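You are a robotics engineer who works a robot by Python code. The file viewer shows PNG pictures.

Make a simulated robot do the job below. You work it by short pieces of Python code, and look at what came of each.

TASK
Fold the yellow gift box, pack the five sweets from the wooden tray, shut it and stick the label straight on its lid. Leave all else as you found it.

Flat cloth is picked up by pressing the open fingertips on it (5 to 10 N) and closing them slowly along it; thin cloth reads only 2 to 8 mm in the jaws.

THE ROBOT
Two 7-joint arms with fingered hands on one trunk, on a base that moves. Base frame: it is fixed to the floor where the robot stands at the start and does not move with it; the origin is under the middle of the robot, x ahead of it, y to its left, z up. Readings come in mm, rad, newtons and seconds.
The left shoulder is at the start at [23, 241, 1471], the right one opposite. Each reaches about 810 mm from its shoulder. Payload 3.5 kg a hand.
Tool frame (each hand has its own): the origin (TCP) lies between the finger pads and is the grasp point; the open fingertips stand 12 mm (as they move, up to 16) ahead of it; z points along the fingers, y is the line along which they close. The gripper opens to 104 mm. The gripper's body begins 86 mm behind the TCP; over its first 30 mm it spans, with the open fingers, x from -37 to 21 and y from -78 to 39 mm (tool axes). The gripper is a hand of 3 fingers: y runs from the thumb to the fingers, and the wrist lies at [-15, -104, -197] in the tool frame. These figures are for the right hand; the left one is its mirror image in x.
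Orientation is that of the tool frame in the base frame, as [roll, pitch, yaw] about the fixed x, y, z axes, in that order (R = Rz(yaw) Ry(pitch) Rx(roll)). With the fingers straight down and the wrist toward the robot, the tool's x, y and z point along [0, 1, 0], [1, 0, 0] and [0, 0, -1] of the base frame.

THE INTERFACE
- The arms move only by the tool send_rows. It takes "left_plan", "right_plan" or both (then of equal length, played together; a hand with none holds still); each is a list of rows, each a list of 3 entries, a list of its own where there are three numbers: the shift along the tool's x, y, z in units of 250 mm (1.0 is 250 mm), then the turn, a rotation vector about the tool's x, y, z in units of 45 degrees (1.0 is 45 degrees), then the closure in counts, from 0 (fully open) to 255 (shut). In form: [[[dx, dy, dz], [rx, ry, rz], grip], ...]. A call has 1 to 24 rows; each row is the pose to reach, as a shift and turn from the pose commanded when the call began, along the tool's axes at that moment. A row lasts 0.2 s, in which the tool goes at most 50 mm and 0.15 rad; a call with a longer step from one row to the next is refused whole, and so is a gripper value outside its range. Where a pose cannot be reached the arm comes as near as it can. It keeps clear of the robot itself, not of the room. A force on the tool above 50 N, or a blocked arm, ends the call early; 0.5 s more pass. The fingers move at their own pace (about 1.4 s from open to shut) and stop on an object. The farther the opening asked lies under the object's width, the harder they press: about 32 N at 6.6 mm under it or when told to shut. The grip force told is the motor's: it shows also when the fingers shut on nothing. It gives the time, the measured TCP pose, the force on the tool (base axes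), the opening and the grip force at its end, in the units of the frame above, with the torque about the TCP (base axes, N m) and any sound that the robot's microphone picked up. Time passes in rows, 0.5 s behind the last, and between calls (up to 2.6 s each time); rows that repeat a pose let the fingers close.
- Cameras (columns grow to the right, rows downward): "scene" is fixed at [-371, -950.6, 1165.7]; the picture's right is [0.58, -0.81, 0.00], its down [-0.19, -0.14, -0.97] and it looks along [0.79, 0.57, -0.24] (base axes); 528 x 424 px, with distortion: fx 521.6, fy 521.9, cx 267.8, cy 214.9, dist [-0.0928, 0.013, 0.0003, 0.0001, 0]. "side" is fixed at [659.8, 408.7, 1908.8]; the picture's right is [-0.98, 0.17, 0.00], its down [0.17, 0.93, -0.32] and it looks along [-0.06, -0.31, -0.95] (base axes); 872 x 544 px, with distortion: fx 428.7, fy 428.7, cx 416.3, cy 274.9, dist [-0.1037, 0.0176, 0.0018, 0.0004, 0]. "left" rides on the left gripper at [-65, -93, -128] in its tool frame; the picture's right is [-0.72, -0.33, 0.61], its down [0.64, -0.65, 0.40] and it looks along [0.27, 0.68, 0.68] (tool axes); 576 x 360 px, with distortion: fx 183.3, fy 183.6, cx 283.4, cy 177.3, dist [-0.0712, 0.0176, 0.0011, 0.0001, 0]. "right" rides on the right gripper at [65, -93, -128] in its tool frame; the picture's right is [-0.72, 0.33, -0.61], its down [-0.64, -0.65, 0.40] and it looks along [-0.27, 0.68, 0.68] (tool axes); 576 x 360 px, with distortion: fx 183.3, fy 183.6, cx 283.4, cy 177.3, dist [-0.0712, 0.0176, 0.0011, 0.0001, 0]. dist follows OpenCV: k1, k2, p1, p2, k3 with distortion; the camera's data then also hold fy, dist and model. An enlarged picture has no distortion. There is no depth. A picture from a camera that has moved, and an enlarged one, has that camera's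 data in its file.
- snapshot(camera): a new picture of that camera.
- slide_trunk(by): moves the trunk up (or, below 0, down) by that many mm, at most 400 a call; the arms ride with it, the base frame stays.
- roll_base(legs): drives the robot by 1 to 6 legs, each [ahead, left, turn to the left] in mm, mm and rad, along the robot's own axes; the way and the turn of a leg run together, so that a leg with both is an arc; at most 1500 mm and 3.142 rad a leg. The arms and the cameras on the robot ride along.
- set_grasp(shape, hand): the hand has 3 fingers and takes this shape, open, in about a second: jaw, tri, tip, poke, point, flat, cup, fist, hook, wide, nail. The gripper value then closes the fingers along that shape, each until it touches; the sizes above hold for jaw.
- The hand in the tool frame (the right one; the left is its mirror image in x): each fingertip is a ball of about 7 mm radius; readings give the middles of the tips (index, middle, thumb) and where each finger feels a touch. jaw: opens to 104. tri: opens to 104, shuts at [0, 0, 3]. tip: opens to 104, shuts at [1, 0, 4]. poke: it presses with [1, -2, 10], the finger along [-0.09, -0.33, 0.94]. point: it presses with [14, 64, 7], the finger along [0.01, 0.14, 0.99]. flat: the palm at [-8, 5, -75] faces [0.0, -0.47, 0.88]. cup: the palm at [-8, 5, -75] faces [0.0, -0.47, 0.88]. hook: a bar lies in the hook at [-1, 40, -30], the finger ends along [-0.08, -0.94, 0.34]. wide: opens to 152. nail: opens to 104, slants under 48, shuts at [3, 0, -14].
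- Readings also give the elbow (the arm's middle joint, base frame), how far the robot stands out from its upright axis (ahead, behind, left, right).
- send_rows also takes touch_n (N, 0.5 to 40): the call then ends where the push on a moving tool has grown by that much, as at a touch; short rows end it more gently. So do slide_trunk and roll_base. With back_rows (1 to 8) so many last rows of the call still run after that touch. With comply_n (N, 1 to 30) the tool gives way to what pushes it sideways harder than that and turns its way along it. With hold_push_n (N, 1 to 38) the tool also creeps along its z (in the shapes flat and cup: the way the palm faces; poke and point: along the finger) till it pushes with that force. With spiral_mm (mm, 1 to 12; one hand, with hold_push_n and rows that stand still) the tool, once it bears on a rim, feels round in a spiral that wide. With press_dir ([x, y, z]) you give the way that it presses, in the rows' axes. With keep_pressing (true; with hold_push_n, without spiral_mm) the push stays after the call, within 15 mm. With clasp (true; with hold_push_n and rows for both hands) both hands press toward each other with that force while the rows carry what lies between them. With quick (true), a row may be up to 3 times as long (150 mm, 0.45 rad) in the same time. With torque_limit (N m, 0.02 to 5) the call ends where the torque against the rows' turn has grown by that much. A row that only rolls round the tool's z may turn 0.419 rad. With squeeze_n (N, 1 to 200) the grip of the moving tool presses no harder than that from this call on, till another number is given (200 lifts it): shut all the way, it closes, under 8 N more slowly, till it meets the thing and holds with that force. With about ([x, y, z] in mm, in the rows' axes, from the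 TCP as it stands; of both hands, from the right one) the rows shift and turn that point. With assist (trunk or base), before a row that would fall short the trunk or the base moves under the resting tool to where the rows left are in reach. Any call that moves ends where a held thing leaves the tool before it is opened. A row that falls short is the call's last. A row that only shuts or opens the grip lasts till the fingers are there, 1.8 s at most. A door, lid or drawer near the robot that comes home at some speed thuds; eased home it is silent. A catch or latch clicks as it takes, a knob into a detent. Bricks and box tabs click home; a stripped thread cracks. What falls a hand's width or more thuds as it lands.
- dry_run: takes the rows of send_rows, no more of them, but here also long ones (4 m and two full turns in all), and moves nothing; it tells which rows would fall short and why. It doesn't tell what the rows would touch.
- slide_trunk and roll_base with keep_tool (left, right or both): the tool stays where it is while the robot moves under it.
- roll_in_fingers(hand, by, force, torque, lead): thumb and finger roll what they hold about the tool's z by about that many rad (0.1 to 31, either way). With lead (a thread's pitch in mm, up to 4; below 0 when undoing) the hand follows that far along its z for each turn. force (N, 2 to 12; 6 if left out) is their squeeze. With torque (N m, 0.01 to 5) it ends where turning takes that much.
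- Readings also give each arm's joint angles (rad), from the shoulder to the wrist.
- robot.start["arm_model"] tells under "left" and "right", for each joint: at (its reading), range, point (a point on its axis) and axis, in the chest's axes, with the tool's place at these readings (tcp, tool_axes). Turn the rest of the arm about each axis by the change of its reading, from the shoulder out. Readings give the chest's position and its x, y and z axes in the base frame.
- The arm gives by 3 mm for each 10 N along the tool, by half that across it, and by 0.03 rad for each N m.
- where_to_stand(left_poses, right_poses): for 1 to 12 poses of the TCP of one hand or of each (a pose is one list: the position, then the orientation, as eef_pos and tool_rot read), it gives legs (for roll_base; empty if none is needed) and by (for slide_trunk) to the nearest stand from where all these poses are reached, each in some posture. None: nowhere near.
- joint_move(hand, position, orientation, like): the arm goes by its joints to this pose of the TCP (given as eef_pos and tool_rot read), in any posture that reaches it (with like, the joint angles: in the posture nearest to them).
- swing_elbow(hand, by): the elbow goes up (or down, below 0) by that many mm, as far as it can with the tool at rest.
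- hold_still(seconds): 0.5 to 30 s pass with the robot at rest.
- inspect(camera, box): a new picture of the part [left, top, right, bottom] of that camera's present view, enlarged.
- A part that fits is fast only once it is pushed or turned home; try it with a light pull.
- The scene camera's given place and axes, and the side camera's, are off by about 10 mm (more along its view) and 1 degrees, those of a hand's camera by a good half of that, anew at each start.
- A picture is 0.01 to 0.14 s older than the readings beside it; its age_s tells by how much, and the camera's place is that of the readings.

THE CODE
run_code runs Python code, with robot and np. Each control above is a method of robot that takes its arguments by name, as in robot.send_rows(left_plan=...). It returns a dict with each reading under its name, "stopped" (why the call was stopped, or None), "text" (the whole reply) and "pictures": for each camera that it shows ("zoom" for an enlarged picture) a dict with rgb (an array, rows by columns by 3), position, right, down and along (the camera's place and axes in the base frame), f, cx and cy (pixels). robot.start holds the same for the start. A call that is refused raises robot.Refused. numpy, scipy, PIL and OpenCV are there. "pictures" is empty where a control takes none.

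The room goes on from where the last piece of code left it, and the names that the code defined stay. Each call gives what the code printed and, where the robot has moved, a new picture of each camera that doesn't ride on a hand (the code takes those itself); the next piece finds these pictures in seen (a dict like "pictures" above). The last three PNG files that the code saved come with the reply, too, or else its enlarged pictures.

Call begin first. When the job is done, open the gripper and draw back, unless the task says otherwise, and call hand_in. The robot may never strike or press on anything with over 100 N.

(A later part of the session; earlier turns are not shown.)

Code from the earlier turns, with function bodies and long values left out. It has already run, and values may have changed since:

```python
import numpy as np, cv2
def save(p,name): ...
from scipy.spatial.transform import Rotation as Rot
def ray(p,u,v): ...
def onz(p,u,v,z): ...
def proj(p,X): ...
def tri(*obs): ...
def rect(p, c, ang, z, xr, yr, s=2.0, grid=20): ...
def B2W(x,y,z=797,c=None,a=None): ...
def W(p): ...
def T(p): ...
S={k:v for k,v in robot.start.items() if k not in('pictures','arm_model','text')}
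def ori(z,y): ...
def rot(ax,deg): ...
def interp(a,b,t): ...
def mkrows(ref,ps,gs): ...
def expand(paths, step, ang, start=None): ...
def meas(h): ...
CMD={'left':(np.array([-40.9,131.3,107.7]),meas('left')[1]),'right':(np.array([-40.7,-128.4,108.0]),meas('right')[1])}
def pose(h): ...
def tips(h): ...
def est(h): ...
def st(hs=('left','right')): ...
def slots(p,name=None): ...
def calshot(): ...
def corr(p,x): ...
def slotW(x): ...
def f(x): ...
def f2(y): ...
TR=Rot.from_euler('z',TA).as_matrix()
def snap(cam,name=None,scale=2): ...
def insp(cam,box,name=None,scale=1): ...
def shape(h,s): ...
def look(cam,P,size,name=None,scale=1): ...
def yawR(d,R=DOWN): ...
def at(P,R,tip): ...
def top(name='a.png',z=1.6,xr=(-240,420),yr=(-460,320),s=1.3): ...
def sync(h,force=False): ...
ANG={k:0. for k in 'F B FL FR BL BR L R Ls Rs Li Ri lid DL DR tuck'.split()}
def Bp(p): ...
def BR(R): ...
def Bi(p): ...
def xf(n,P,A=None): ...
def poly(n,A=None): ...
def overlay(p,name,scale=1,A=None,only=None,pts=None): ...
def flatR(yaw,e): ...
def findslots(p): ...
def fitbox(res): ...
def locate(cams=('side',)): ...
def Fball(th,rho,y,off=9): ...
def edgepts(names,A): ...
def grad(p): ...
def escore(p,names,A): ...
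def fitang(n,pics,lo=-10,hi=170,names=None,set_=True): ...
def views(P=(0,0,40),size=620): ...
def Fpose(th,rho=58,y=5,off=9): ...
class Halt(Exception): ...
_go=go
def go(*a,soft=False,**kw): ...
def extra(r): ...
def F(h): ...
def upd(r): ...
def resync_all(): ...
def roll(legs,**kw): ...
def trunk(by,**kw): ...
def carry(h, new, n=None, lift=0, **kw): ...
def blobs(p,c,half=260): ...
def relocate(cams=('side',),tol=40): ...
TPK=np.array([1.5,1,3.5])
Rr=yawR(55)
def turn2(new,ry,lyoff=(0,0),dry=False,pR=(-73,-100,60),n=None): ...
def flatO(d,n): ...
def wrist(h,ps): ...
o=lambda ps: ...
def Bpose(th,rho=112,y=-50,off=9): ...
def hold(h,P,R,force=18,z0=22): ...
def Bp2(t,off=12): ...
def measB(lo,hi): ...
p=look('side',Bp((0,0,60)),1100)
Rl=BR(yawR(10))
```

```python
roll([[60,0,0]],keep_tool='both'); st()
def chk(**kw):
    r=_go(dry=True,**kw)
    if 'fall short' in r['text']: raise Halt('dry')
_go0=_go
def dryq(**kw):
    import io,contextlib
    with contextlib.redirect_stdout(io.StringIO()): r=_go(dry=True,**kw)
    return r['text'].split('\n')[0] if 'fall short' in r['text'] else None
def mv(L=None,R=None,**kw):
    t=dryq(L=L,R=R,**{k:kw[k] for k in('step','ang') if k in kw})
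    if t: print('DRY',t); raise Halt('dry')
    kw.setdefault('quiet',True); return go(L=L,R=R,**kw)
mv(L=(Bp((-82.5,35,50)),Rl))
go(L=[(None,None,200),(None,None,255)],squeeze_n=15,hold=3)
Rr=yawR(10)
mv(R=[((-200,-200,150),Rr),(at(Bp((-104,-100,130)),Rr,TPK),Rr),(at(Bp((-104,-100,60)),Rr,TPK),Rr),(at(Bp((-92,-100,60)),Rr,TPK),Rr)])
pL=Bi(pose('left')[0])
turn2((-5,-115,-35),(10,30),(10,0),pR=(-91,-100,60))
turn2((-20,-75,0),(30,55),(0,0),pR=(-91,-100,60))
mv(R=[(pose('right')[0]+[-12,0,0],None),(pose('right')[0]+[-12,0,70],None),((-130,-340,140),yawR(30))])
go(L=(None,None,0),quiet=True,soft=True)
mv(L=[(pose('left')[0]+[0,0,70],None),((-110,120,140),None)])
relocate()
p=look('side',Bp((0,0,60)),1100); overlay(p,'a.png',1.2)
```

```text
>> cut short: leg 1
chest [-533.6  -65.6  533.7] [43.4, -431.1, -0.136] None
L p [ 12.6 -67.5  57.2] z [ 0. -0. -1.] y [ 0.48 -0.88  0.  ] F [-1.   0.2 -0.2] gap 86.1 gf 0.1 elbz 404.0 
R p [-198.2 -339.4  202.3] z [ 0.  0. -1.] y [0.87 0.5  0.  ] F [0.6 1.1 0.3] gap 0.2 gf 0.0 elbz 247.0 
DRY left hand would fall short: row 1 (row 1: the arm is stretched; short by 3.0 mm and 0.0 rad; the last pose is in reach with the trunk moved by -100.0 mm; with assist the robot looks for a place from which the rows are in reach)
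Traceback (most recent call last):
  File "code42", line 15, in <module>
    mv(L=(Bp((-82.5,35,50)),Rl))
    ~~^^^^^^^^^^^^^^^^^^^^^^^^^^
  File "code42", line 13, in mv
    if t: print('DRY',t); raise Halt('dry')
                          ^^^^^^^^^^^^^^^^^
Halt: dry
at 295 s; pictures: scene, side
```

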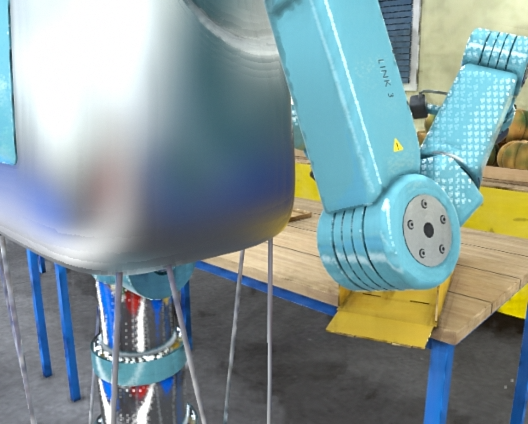

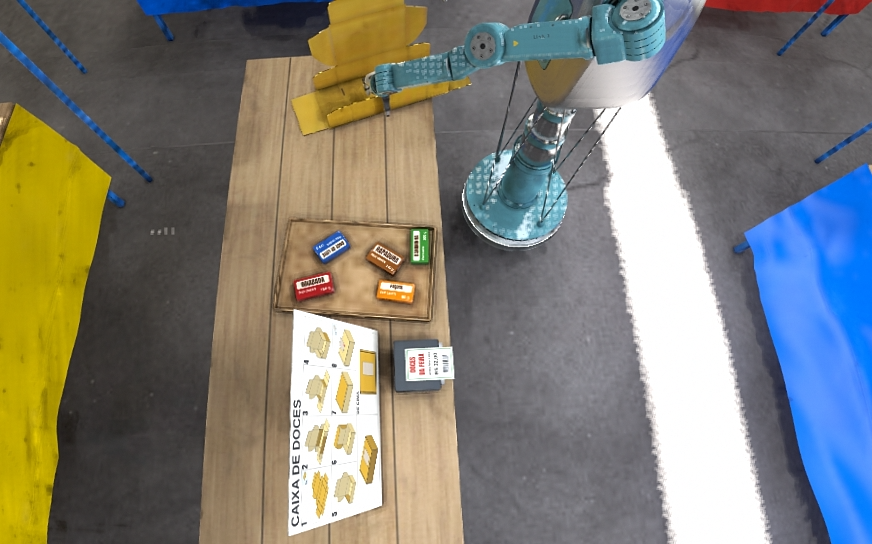

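```python
mv(L=[(pose('left')[0]+[0,0,65],None),((-110,40,135),None)],R=[(None,None),((-240,-420,150),None)])
roll([[60,0,0]])
mv(L=[(Bp((-82.5,35,130)),Rl),(Bp((-82.5,35,50)),Rl)])
go(L=[(None,None,200),(None,None,255)],squeeze_n=15,hold=3)
Rr=yawR(10)
mv(R=[((-205,-330,130),Rr),((-190,-190,130),Rr),(at(Bp((-104,-100,130)),Rr,TPK),Rr),(at(Bp((-104,-100,60)),Rr,TPK),Rr),(at(Bp((-92,-100,60)),Rr,TPK),Rr)])
pL=Bi(pose('left')[0])
turn2((-5,-115,-35),(10,30),(10,0),pR=(-91,-100,60))
turn2((-20,-75,0),(30,55),(0,0),pR=(-91,-100,60))
mv(R=[(pose('right')[0]+[-12,0,0],None),(pose('right')[0]+[-12,0,70],None),((-130,-340,140),yawR(30))])
go(L=(None,None,0),quiet=True,soft=True)
mv(L=[(pose('left')[0]+[0,0,70],None),((-110,120,140),None)])
relocate()
p=look('side',Bp((0,0,60)),1100); overlay(p,'a.png',1.2)
```

```text
DRY left hand would fall short: row 1, 2, 3, 4, 5, 6, 7 (row 1: joint 4 at its end (1 is at the shoulder); short by 31.0 mm and 0.0 rad; another posture of the arm reaches the last pose; with assist the robot looks for a place from which the rows are in reach)
Traceback (most recent call last):
  File "code43", line 2, in <module>
    mv(L=[(pose('left')[0]+[0,0,65],None),((-110,40,135),None)],R=[(None,None),((-240,-420,150),None)])
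    ~~^^^^^^^^^^^^^^^^^^^^^^^^^^^^^^^^^^^^^^^^^^^^^^^^^^^^^^^^^^^^^^^^^^^^^^^^^^^^^^^^^^^^^^^^^^^^^^^^^
  File "code42", line 13, in mv
    if t: print('DRY',t); raise Halt('dry')
                          ^^^^^^^^^^^^^^^^^
Halt: dry
at 295 s; pictures: scene, side
```

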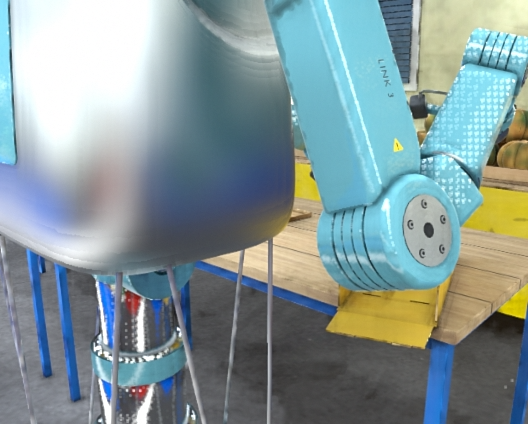

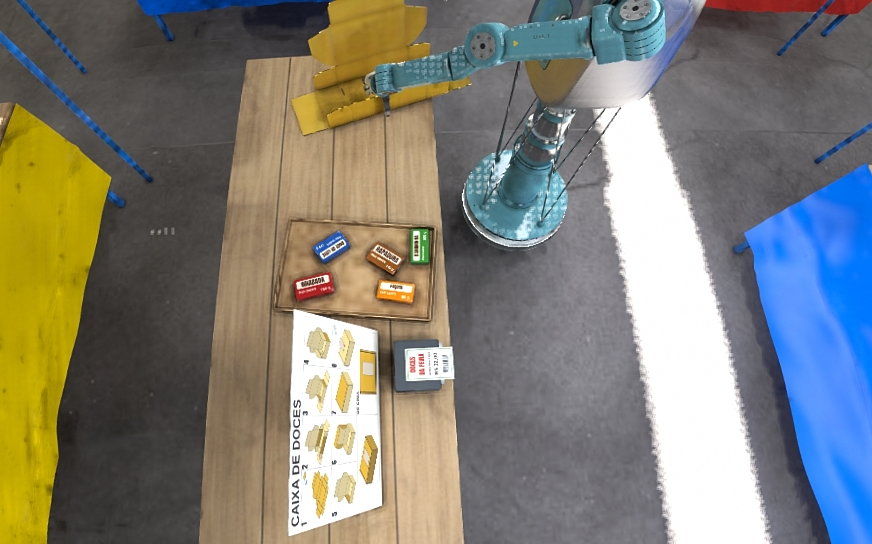

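```python
print(S['left_joint angles'])
trunk(110); st(); print(S['left_joint angles'])
def jm(h,p,R,like=None):
    kw={} if like is None else {'like':[float(a) for a in like]}
    r=upd(robot.joint_move(hand=h,position=W(p).tolist(),orientation=Rot.from_matrix(TR@R).as_euler('xyz').tolist(),**kw))
    CMD[h]=(np.array(p,float),R); sync(h); st([h]); print(S[h+'_joint angles']); extra(r); return r
```

```text
[1.089, -0.23, -0.815, 0.033, 1.374, -0.717, -1.232]
chest [-544.7  -66.   644.4] None
L p [ 14.1 -68.7 178.9] z [ 0.02 -0.   -1.  ] y [ 0.47 -0.88  0.01] F [ 0.1  0.9 -0.3] gap 86.1 gf 0.0 elbz 506.0 
R p [-198.5 -337.8  311.4] z [ 0.  0. -1.] y [0.87 0.5  0.  ] F [-1.3 -0.1  0.2] gap 0.2 gf 0.1 elbz 351.0 
[1.023, -0.197, -0.565, 0.169, 1.044, -0.759, -1.141]
at 297 s; pictures: scene, side
```

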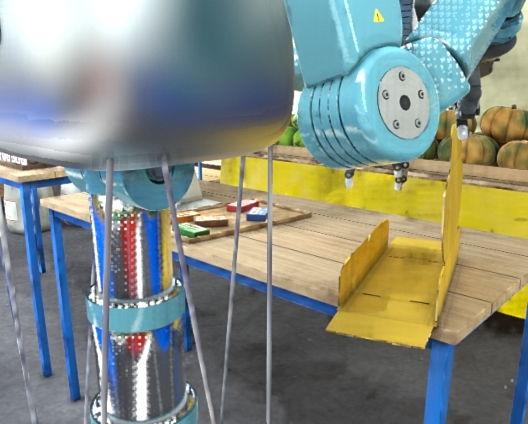

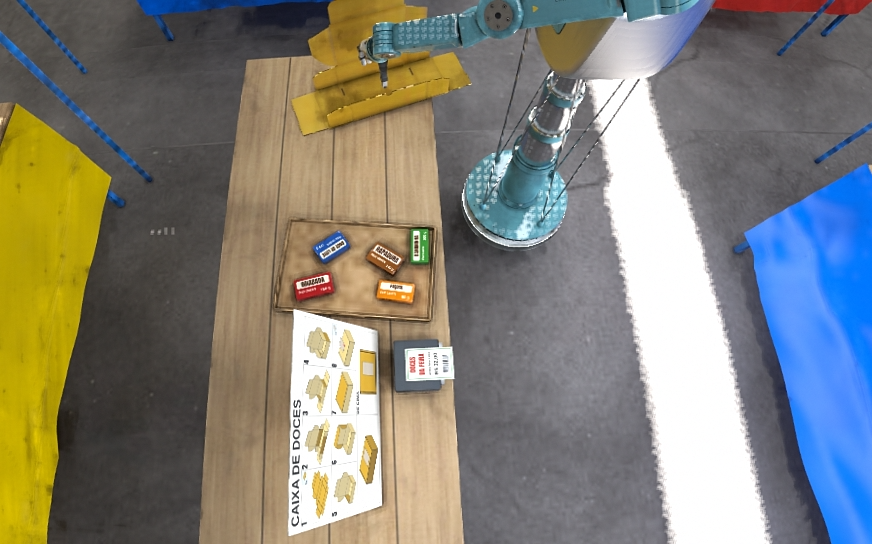

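```python
t=dryq(L=((-110,60,240),yawR(-45))); print(t)
if t is None: go(L=((-110,60,240),yawR(-45)))
else: jm('left',(-110,60,240),yawR(-45),like=[0.3,0.3,-0.7,1.7,0.3,-1.1,0.0])
print(S['left_joint angles'])
mv(R=((-230,-430,250),None))
roll([[70,0,0]]); trunk(-80); st()
```

```text
None
L p [-111.6   59.6  241.4] z [ 0.  0. -1.] y [ 0.71 -0.71  0.  ] F [ 0.8 -0.1 -0.2] gap 86.1 gf 0.0 elbz 394.0 
[0.363, 0.468, -0.572, 1.798, 0.684, -1.178, -0.154]
chest [-476.6  -66.2  644.8] [114.6, -442.2, -0.133] None
chest [-468.8  -67.1  564.5] None
L p [-40.1  57.2 162.4] z [ 0.01  0.   -1.  ] y [ 0.71 -0.7   0.  ] F [ 0.1 -0.6  0.1] gap 86.1 gf 0.0 elbz 324.0 
R p [-159.  -430.1  171.5] z [ 0.  0. -1.] y [0.87 0.5  0.  ] F [ 0.4  0.1 -0.3] gap 0.2 gf 0.0 elbz 282.0
at 304 s; pictures: scene, side
```

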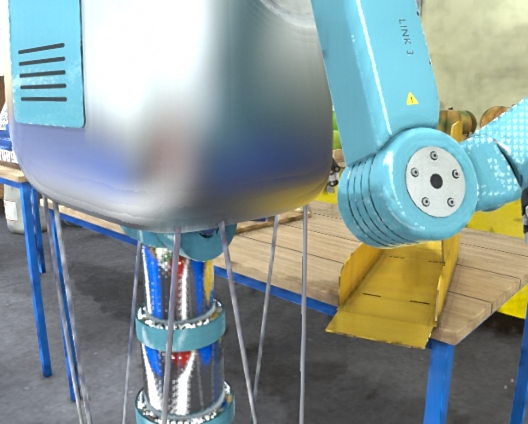

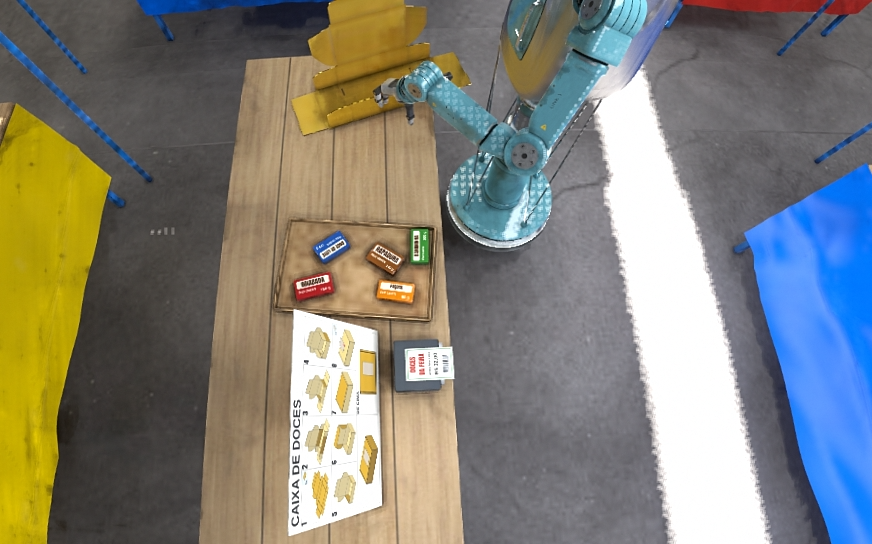

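```python
mv(L=[(Bp((-82.5,35,130)),Rl),(Bp((-82.5,35,50)),Rl)])
go(L=[(None,None,200),(None,None,255)],squeeze_n=15,hold=3)
Rr=yawR(10)
mv(R=[((-205,-400,130),Rr),((-200,-310,125),Rr),((-165,-200,125),Rr),(at(Bp((-104,-100,125)),Rr,TPK),Rr),(at(Bp((-104,-100,60)),Rr,TPK),Rr),(at(Bp((-92,-100,60)),Rr,TPK),Rr)])
pL=Bi(pose('left')[0])
turn2((-5,-115,-35),(10,30),(10,0),pR=(-91,-100,60))
turn2((-20,-75,0),(30,55),(0,0),pR=(-91,-100,60))
mv(R=[(pose('right')[0]+[-12,0,0],None),(pose('right')[0]+[-12,0,70],None),((-130,-340,140),yawR(30))])
go(L=(None,None,0),quiet=True,soft=True)
mv(L=[(pose('left')[0]+[0,0,70],None),((-110,120,140),None)])
relocate()
p=look('side',Bp((0,0,60)),1100); overlay(p,'a.png',1.2)
```

```text
L p [ 12.2 -69.7  49.5] z [-0. -0. -1.] y [ 0.49 -0.87  0.  ] F [-0.1 -0.1  0.1] gap 2.3 gf 15.0 elbz 333.0 {'touch': [[-5.4, -2.3, 4.2], [11.4, 1.1, 3.0], [-0.7, -4.5, 2.5]]}
DRY right hand would fall short: row 6, 7, 8, 9, 10, 11, 12, 13, 14, 15, 16, 17 (row 6: joint 5 at its end (1 is at the shoulder); short by 5.0 mm and 0.0 rad; another posture of the arm reaches the last pose; with assist the robot looks for a place from which the rows are in reach)
Traceback (most recent call last):
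  File "code46", line 5, in <module>
    mv(R=[((-205,-400,130),Rr),((-200,-310,125),Rr),((-165,-200,125),Rr),(at(Bp((-104,-100,125)),Rr,TPK),Rr),(at(Bp((-104,-100,60)),Rr,TPK),Rr),(at(Bp((-92,-100,60)),Rr,TPK),Rr)])
    ~~^^^^^^^^^^^^^^^^^^^^^^^^^^^^^^^^^^^^^^^^^^^^^^^^^^^^^^^^^^^^^^^^^^^^^^^^^^^^^^^^^^^^^^^^^^^^^^^^^^^^^^^^^^^^^^^^^^^^^^^^^^^^^^^^^^^^^^^^^^^^^^^^^^^^^^^^^^^^^^^^^^^^^^^^^^^^^
  File "code42", line 13, in mv
    if t: print('DRY',t); raise Halt('dry')
                          ^^^^^^^^^^^^^^^^^
Halt: dry
at 310 s; pictures: scene, side
```

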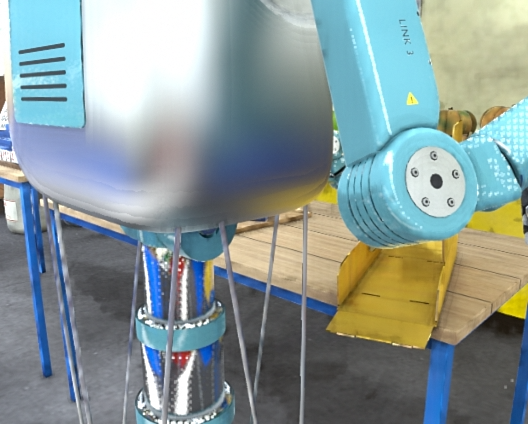

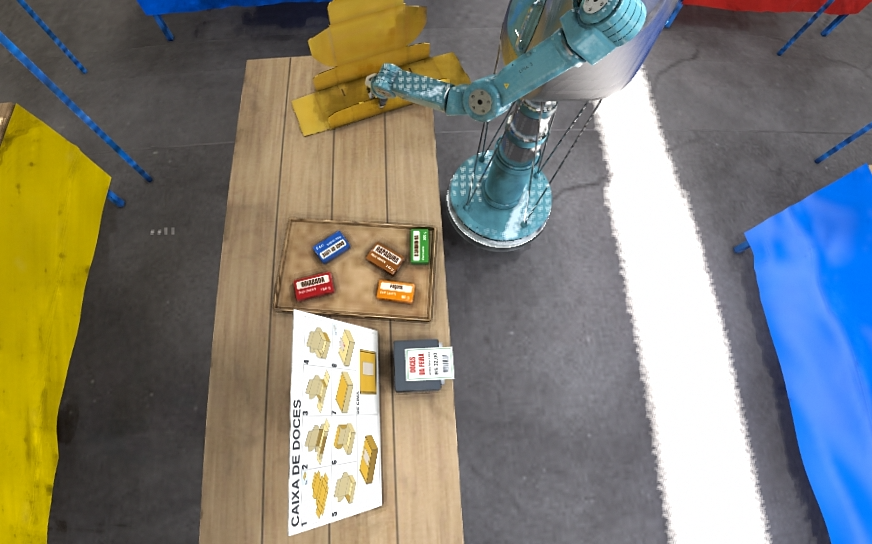

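```python
print(S['right_joint angles'])
mv(R=((-170,-600,200),yawR(20))); print(S['right_joint angles'])
```

```text
[-0.206, 0.3, 0.501, 2.086, -2.276, 1.504, 2.412]
[-0.147, 0.55, 0.798, 1.716, -2.073, 1.532, 2.271]
at 312 s; pictures: scene, side
```

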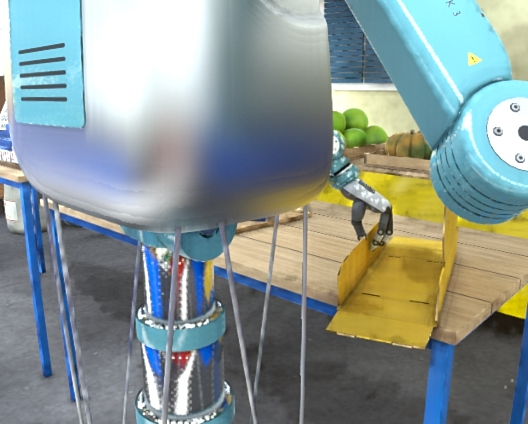

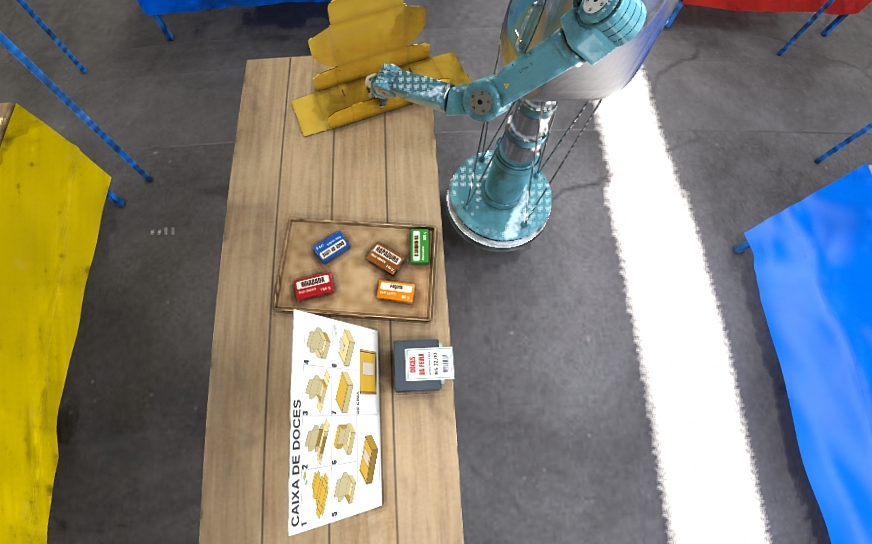

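```python
jm('right',(-170,-600,200),yawR(20),like=[-0.15,0.55,0.7,1.7,1.0,-1.5,-0.8])
Rr=yawR(10)
mv(R=[((-205,-400,130),Rr),((-200,-310,125),Rr),((-165,-200,125),Rr),(at(Bp((-104,-100,125)),Rr,TPK),Rr),(at(Bp((-104,-100,60)),Rr,TPK),Rr),(at(Bp((-92,-100,60)),Rr,TPK),Rr)])
pL=Bi(pose('left')[0])
turn2((-5,-115,-35),(10,30),(10,0),pR=(-91,-100,60))
turn2((-20,-75,0),(30,55),(0,0),pR=(-91,-100,60))
mv(R=[(pose('right')[0]+[-12,0,0],None),(pose('right')[0]+[-12,0,70],None),((-130,-340,140),yawR(30))])
go(L=(None,None,0),quiet=True,soft=True)
mv(L=[(pose('left')[0]+[0,0,70],None),((-110,120,140),None)])
relocate()
p=look('side',Bp((0,0,60)),1100); overlay(p,'a.png',1.2)
```

```text
R p [-169.7 -599.8  199.1] z [ 0.    0.01 -1.  ] y [0.94 0.34 0.01] F [-0.4  0.9  0.8] gap 0.2 gf 0.0 elbz 325.0 
[-0.175, 0.586, 0.773, 1.707, 1.108, -1.496, -0.846]
L p [-53.  -39.4  48.8] z [-0.   -0.01 -1.  ] y [ 0.82 -0.58  0.  ] F [ 0.1 -0.7 -0.4] gap 1.1 gf 15.2 elbz 280.0 {'touch': [[-7.2, -0.4, 4.5], [11.6, -0.7, 3.1], [-0.8, -3.5, 1.5]]}
R p [-139.8 -147.7   62.4] z [-0.  0. -1.] y [ 0.87  0.5  -0.  ] F [-0.2  1.2 -0.1] gap 0.2 gf 0.0 elbz 289.0 
L p [-103.2  -38.8   49.4] z [ 0. -0. -1.] y [1. 0. 0.] F [ 0.7 -1.   0. ] gap 0.1 gf 14.8 elbz 265.0 {'touch': [[-6.4, 0.8, 3.8], [11.8, 0.3, 3.5], [-0.2, -3.2, 3.3]]}
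R p [-110.8 -176.7   63.3] z [ 0. -0. -1.] y [0.57 0.82 0.  ] F [-0.5 -0.6  0.3] gap 0.2 gf 0.0 elbz 338.0 {'touch': [[-2.5, 13.4, -18.3], None, None]}
box {'x': -26.1, 'y': -73.4, 'yaw': 0.9} 4 res 0.2
at 339 s; pictures: scene, side, a.png
```

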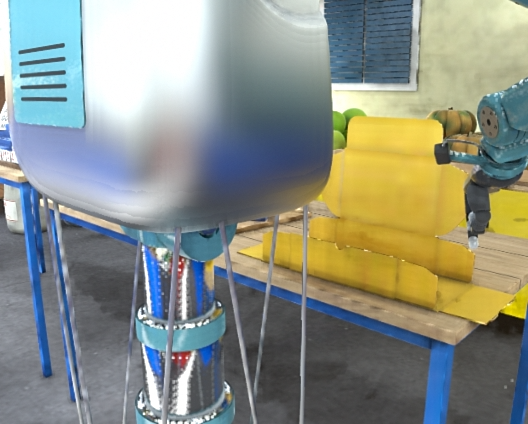

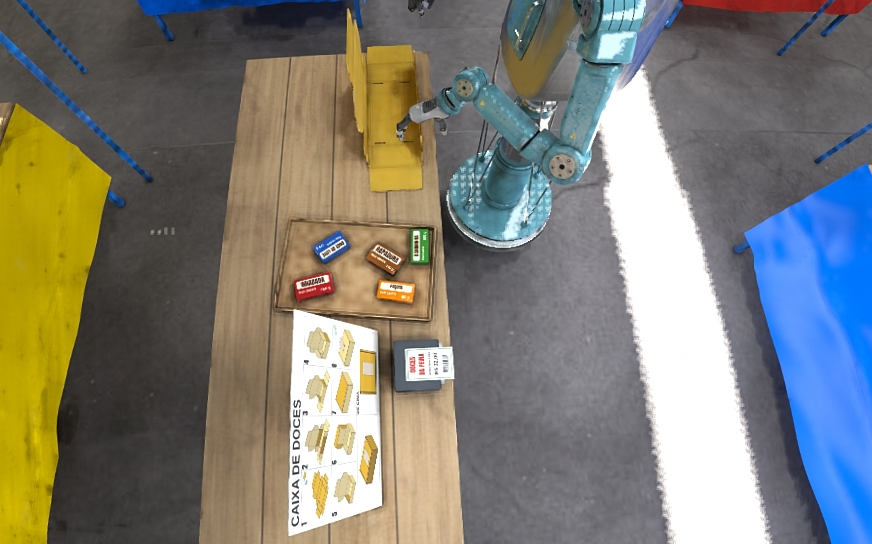

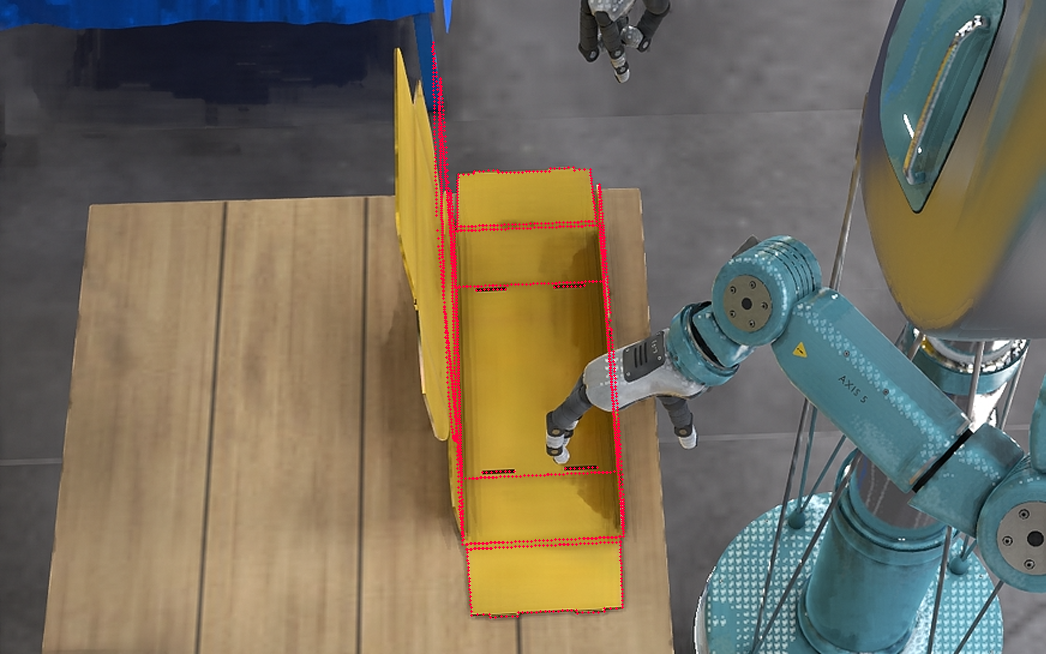

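```python
def allviews(P=(0,0,110)):
    return [look('side',Bp(P),900),look('scene',Bp(P),700),snap('left'),snap('right')]
V=allviews()
fitang('B',V,lo=70,hi=100,names=['B','BL','BR','lid','DL','DR','tuck']); fitang('lid',V,lo=-15,hi=15,names=['lid','DL','DR','tuck']);fitang('B',V,lo=70,hi=100,names=['B','BL','BR']); fitang('F',V,lo=70,hi=100,names=['F','FL','FR'])
overlay(V[1],'a.png',2); overlay(V[2],'b.png',2); overlay(V[3],'c.png',2)
```

```text
B = 86.0 score 8.1 next (np.float64(94.0), np.float64(6.2)) per pic [86. 86. 80. 87.]
lid = 0.0 score 7.88 next (np.float64(6.0), np.float64(4.54)) per pic [  0.   0. -10.   2.]
B = 92.0 score 9.41 next (np.float64(86.0), np.float64(8.45)) per pic [93. 87. 75. 90.]
F = 95.0 score 10.42 next (np.float64(89.0), np.float64(8.49)) per pic [95. 95. 70. 94.]
at 343 s; pictures: a.png, b.png, c.png
```

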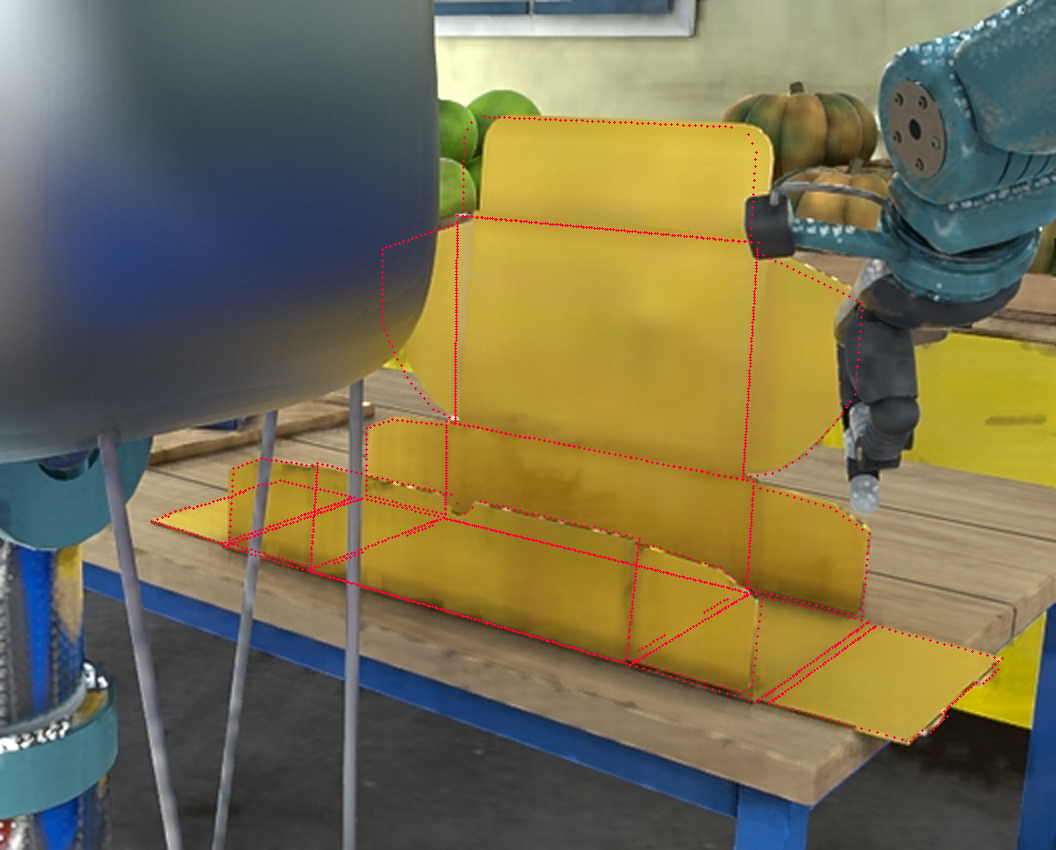

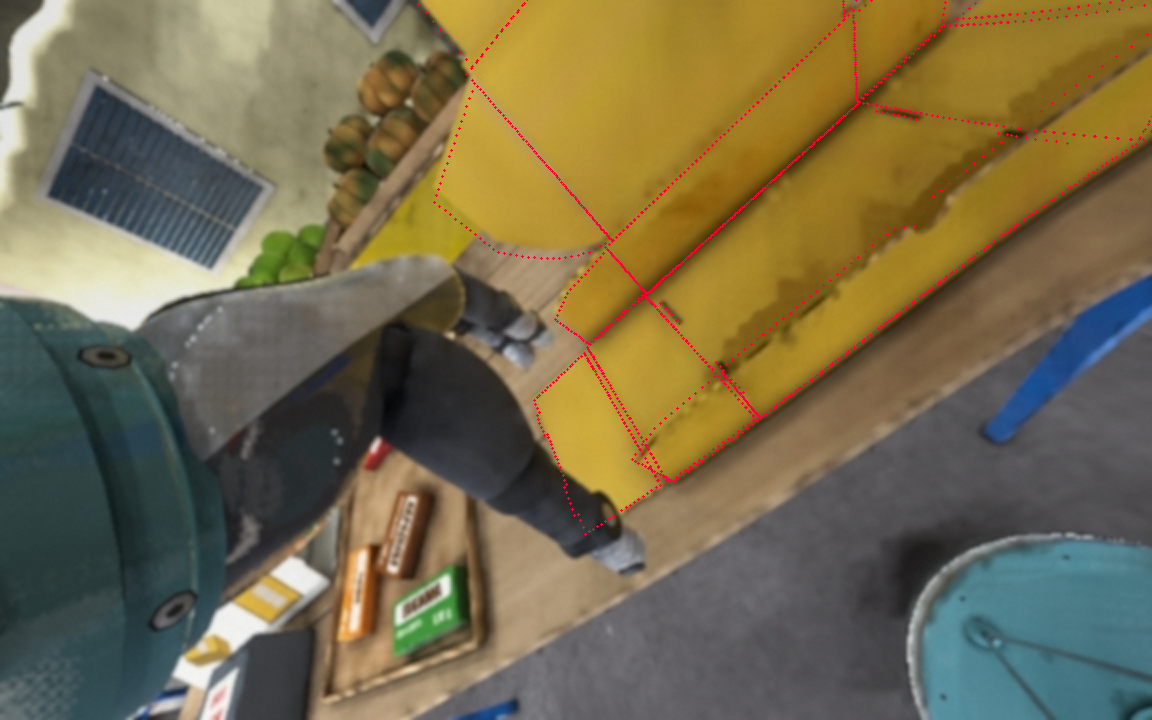

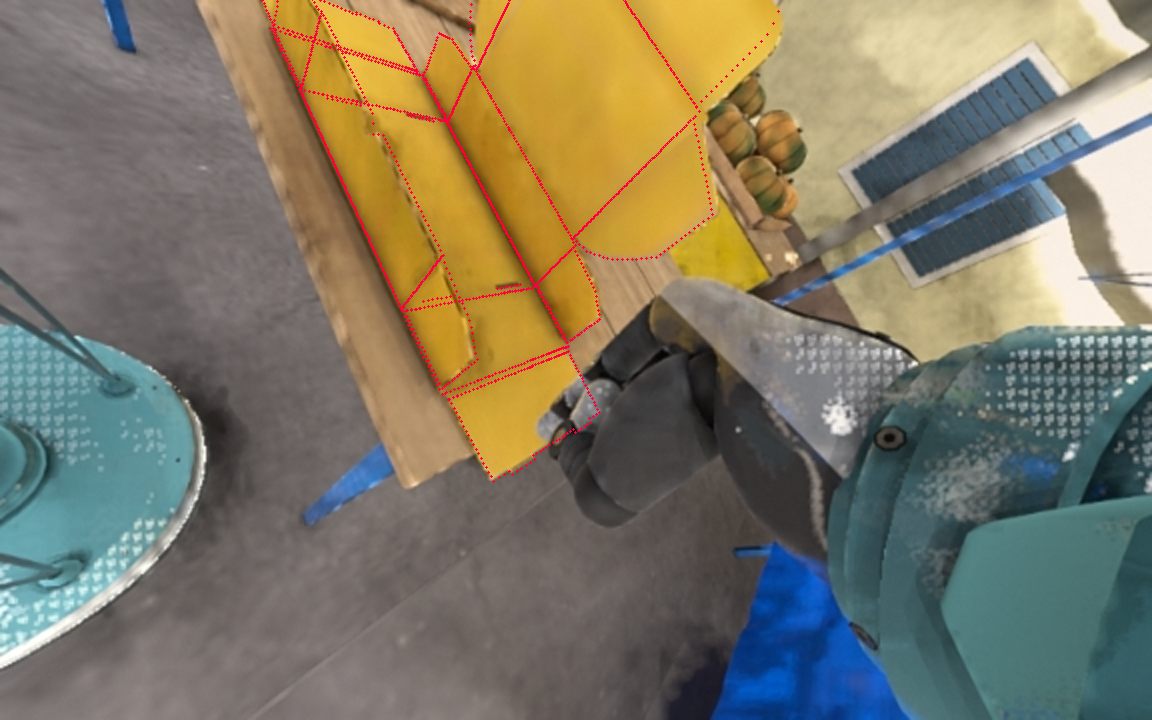

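```python
ANG.update(B=86,F=91,lid=0)
shape('right','flat')
mv(L=((-120,130,200),yawR(-50)),R=((-160,-400,200),yawR(50)))
roll([[55,0,0]]); trunk(-55); relocate()
SG={'left':1,'right':-1}
def ftips(h): 
    m=np.array([1 if h=='right' else -1,1,1]); return np.array([[11.5,95,-21],[-11,105,-20]])*m
def flatD(yaw,e): 
    y,e=np.radians(yaw),np.radians(e); return flatO([np.cos(y)*np.cos(e),np.sin(y)*np.cos(e),-np.sin(e)],[0,0,-1])
def place(h,P,n,R,off=10,tp=None):
    # box frame: fingertips near P, the leading one 'off' from the plane (P,n)
    Q=(ftips(h) if tp is None else tp)@R.T; d=Q@n; w=np.exp(-(d-d.min())/4); c=(w@Q)/w.sum()
    p=np.array(P,float)-c; p+=n*(off-((p+Q-P)@n).min())
    return (Bp(p),BR(R))
def ear(h,end,phi,rho=56,z=36,off=10):
    s=SG[h]; e=-1 if end=='F' else 1; t=np.radians(phi)
    d=np.array([-e*np.sin(t),s*np.cos(t),0]); n=np.array([e*np.cos(t),s*np.sin(t),0])
    hx=e*(82.5+z*np.tan(np.radians(90-ANG[end])))
    yaw=np.interp(phi,[0,120],[50,100]) if end=='F' else np.interp(phi,[0,30,120],[100,100,75])
    return place(h,np.array([hx,s*122.5,z])+rho*d,n,flatD(-s*yaw,45),off)
RHL=BR(yawR(-85))@rot('x',0.8)
mv(L=[(Bp((-10,70,135)),RHL),(Bp((-5,50,60)),RHL)])
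hold('left',Bp((-5,50,0)),RHL,z0=25)
s0=ear('right','F',-12)
path=[(s0[0]+[-20,-40,90],s0[1]),s0]+[ear('right','F',t) for t in range(0,126,5)]
print(dryq(R=path))
s1=ear('right','B',-15)
print(dryq(R=[(s1[0]+[-60,-90,60],s1[1]),s1]+[ear('right','B',t) for t in range(0,126,5)]))
```

```text
chest [-411.7  -67.   565.7] [170.1, -451.4, -0.133] None
chest [-403.6  -66.7  511.9] None
box {'x': -26.0, 'y': -73.3, 'yaw': 0.9} 4 res 0.2
L p [-32.7 -22.5  15.7] z [ 0.    0.01 -1.  ] y [ 0.1  -1.   -0.01] F [1.1 1.1 1. ] gap 97.0 gf 0.0 elbz 276.0 {'touch': [None, [7.6, 62.1, 11.2], None]}
STOPPED stopped in row 4 (left hand): the force on the tool changed by as much as was asked; the commanded pose now lies on the row's line, as far along as the tool got
L p [-31.3 -25.2  13.8] z [ 0.02 -0.02 -1.  ] y [ 0.1  -0.99  0.02] F [-4.4  5.9 18.9] gap 101.5 gf 0.1 elbz 268.0 {'touch': [None, [7.8, 60.2, 11.3], [-0.1, -59.9, 8.6]]}
None
right hand would fall short: row 7, 8, 9 (row 7: the arm is stretched; short by 20.0 mm and 0.0 rad; another posture of the arm reaches the last pose; with assist the robot looks for a place from which the rows are in reach)
at 362 s; pictures: scene, side, 408_zoom.png
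```

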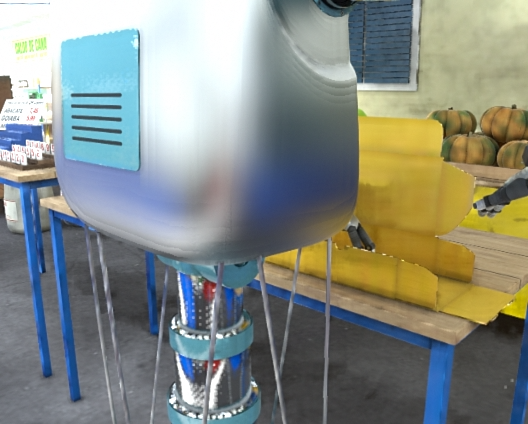

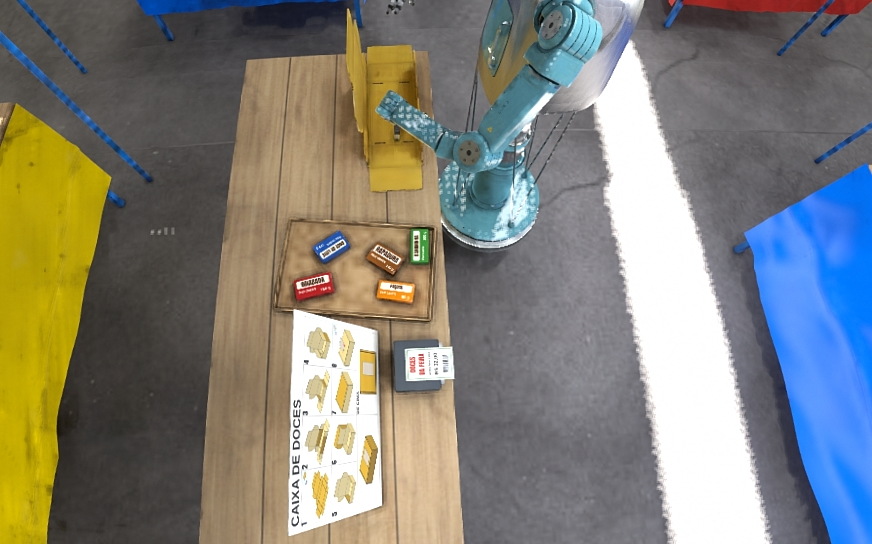

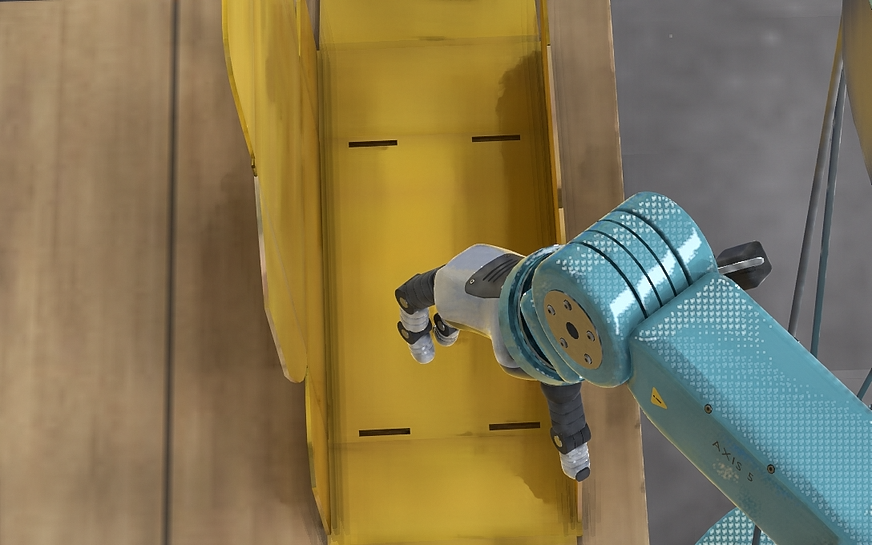

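```python
mv(R=[(s0[0]+[-20,-40,90],s0[1]),s0])
for a,b in[(0,31),(35,61),(65,91),(95,121)]:
    go(R=[ear('right','F',t) for t in range(a,b,5)],hold=2)
p=snap('right'); q=look('side',Bp((0,-80,40)),500)
fitang('FR',[p,q],lo=95,hi=135); overlay(q,'a.png',1.2)
go(R=[ear('right','F',t) for t in range(110,59,-10)],hold=2)
p=snap('right'); q=look('side',Bp((0,-80,40)),500)
fitang('FR',[p,q],lo=60,hi=110); overlay(q,'b.png',1.2); overlay(p,'c.png',2)
```

```text
R p [-142.1 -340.8   29.4] z [-0.05 -0.1  -0.99] y [ 0.44  0.89 -0.11] F [-1.6 -0.1  0.3] gap 0.2 gf 0.0 elbz 400.0 {'touch': [None, [-15.3, 112.5, -17.1], None]}
R p [-100.4 -334.1   27.1] z [-0.03 -0.1  -0.99] y [ 0.24  0.96 -0.11] F [-0.2 -0.8 -0.2] gap 0.2 gf 0.0 elbz 381.0 {'touch': [None, [-15.3, 114.2, -18.9], None]}
R p [ -61.6 -313.6   27.3] z [-0.   -0.11 -0.99] y [ 0.03  0.99 -0.11] F [ 0.2 -0.5  0.2] gap 0.2 gf 0.2 elbz 364.0 {'touch': [None, [-7.3, 113.6, -18.7], None]}
R p [ -35.1 -278.6   25.4] z [ 0.02 -0.11 -0.99] y [-0.18  0.98 -0.11] F [-0.1 -0.9  0.3] gap 96.1 gf 0.0 elbz 348.0 {'touch': [None, [-7.5, 116.3, -21.4], None]}
FR = 125.0 score 5.01 next (np.float64(118.0), np.float64(4.27)) per pic [127. 118.]
R p [-100.1 -334.    27.7] z [-0.02 -0.11 -0.99] y [ 0.24  0.96 -0.11] F [-0.   0.3  0. ] gap 96.1 gf 0.1 elbz 382.0 
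FR = 98.0 score 3.81 next (np.float64(92.0), np.float64(3.44)) per pic [99. 86.]
at 381 s; pictures: scene, side, a.png, b.png, c.png
```

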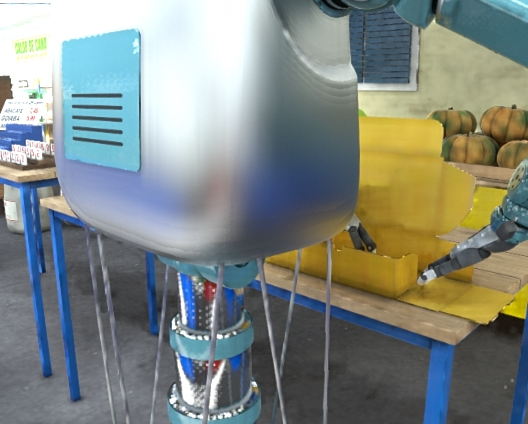

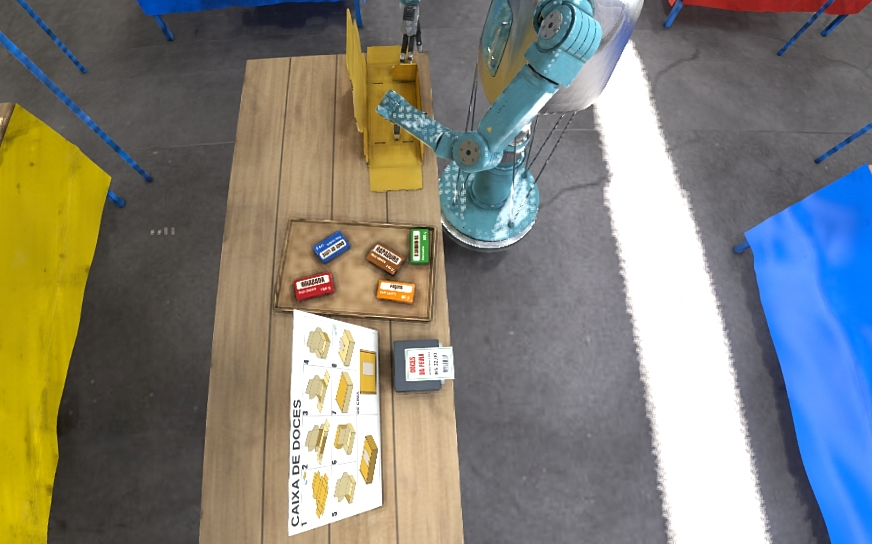

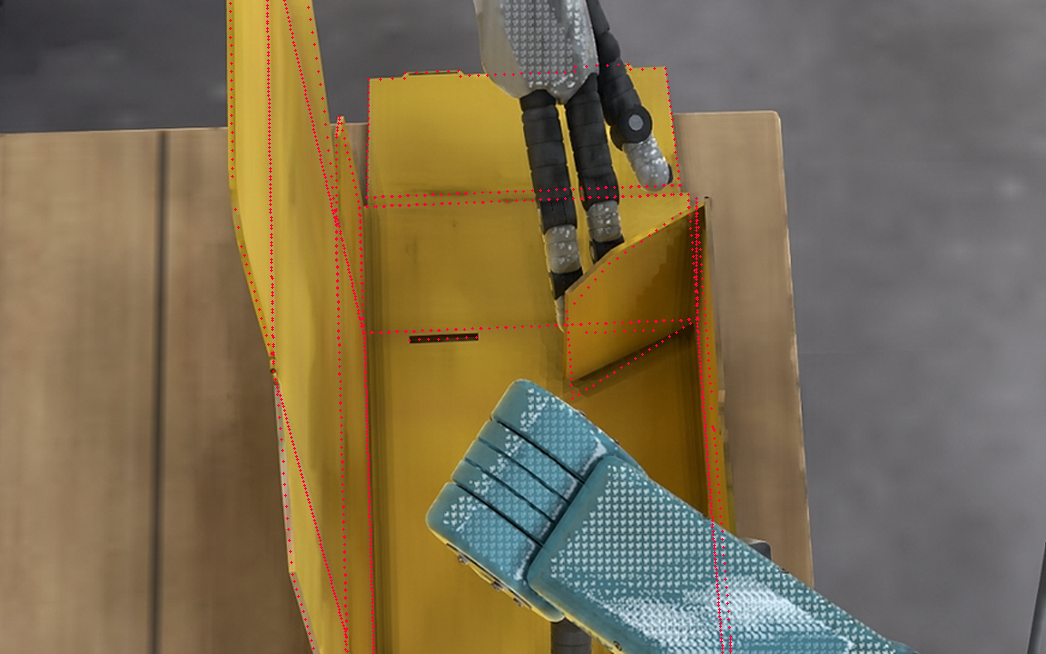

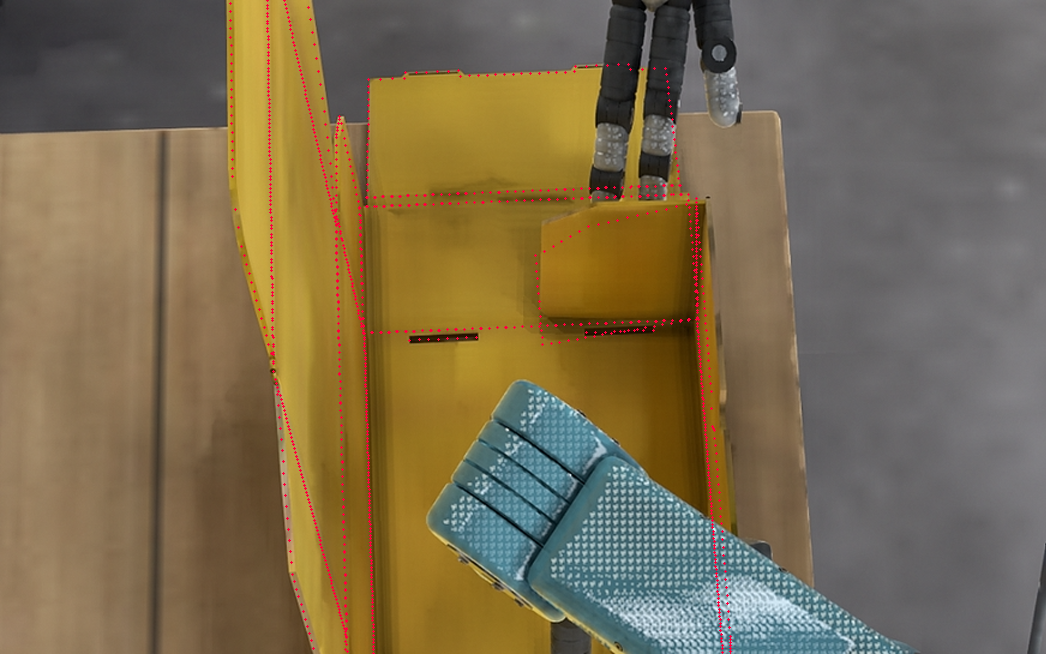

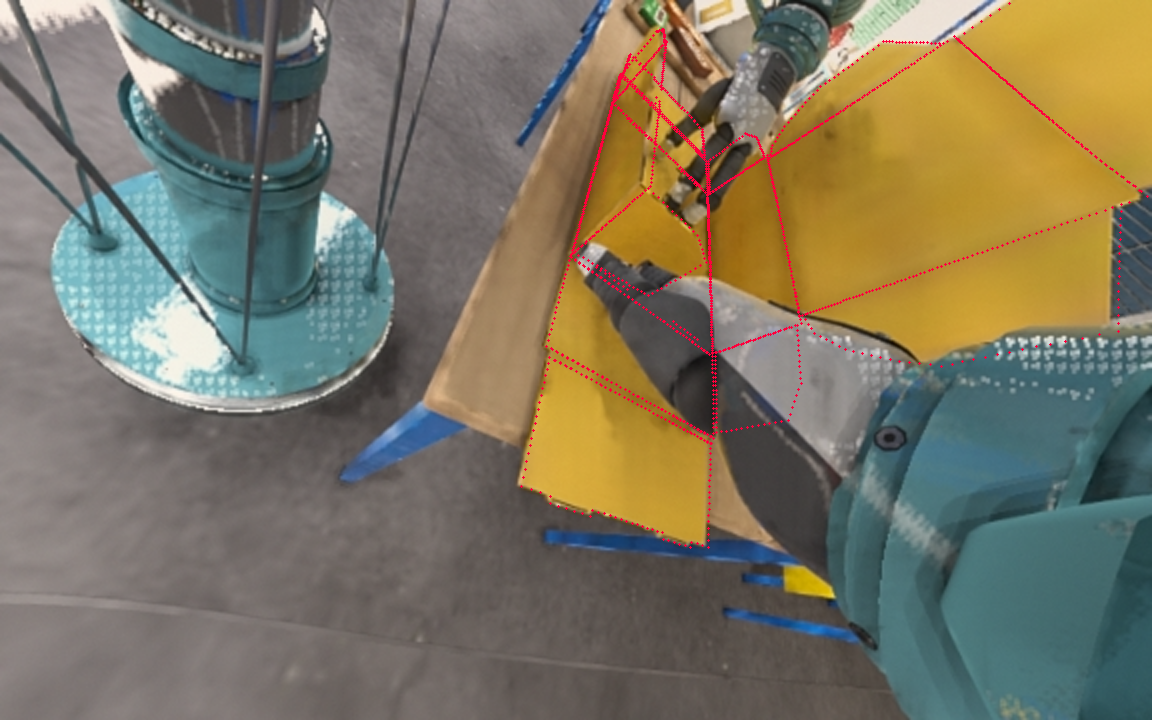

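```python
def fit2(n1,r1,n2,r2,pics,names):
    best=[]
    for a in np.arange(*r1,1.0):
        for b in np.arange(*r2,1.5):
            best.append((sum(escore(p,names,{**ANG,n1:a,n2:b}) for p in pics),a,b))
    best.sort(reverse=True); ANG[n1],ANG[n2]=float(best[0][1]),float(best[0][2]); print(n1,n2,[(round(float(s),2),float(a),float(b)) for s,a,b in best[:3]])
fit2('F',(80,95),'FR',(78,102),[p,q],['FR'])
go(R=[ear('right','F',t) for t in (70,80,90,100,110,118,123)],hold=3,quiet=True)
go(R=[ear('right','F',t) for t in range(110,69,-10)],quiet=True)
def ear(h,end,phi,rho=56,z=36,off=10):
    s=SG[h]; e=-1 if end=='F' else 1; t=np.radians(phi)
    d=np.array([-e*np.sin(t),s*np.cos(t),0]); n=np.array([e*np.cos(t),s*np.sin(t),0])
    hx=e*(82.5+z*np.tan(np.radians(90-ANG[end])))
    yaw=np.interp(phi,[0,120],[50,100]) if end=='F' else np.interp(phi,[0,30,120],[88,88,75])
    return place(h,np.array([hx,s*122.5,z])+rho*d,n,flatD(-s*yaw,45 if end=='F' else 50),off)
s1=ear('right','B',-8)
pa=[(pose('right')[0]+[0,-50,20],None),(s1[0]+[0,-50,10],s1[1]),s1]
print(dryq(R=pa+[ear('right','B',t) for t in range(0,126,5)])); print(wrist('right',s1),T(S['chest position']))
```

```text
F FR [(5.16, 87.0, 88.5), (4.88, 87.0, 87.0), (4.88, 88.0, 88.5)]
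None
[ 102.8 -409.6  247.5] [-403.7  -66.7  513.9]
at 387 s; pictures: scene, side
```

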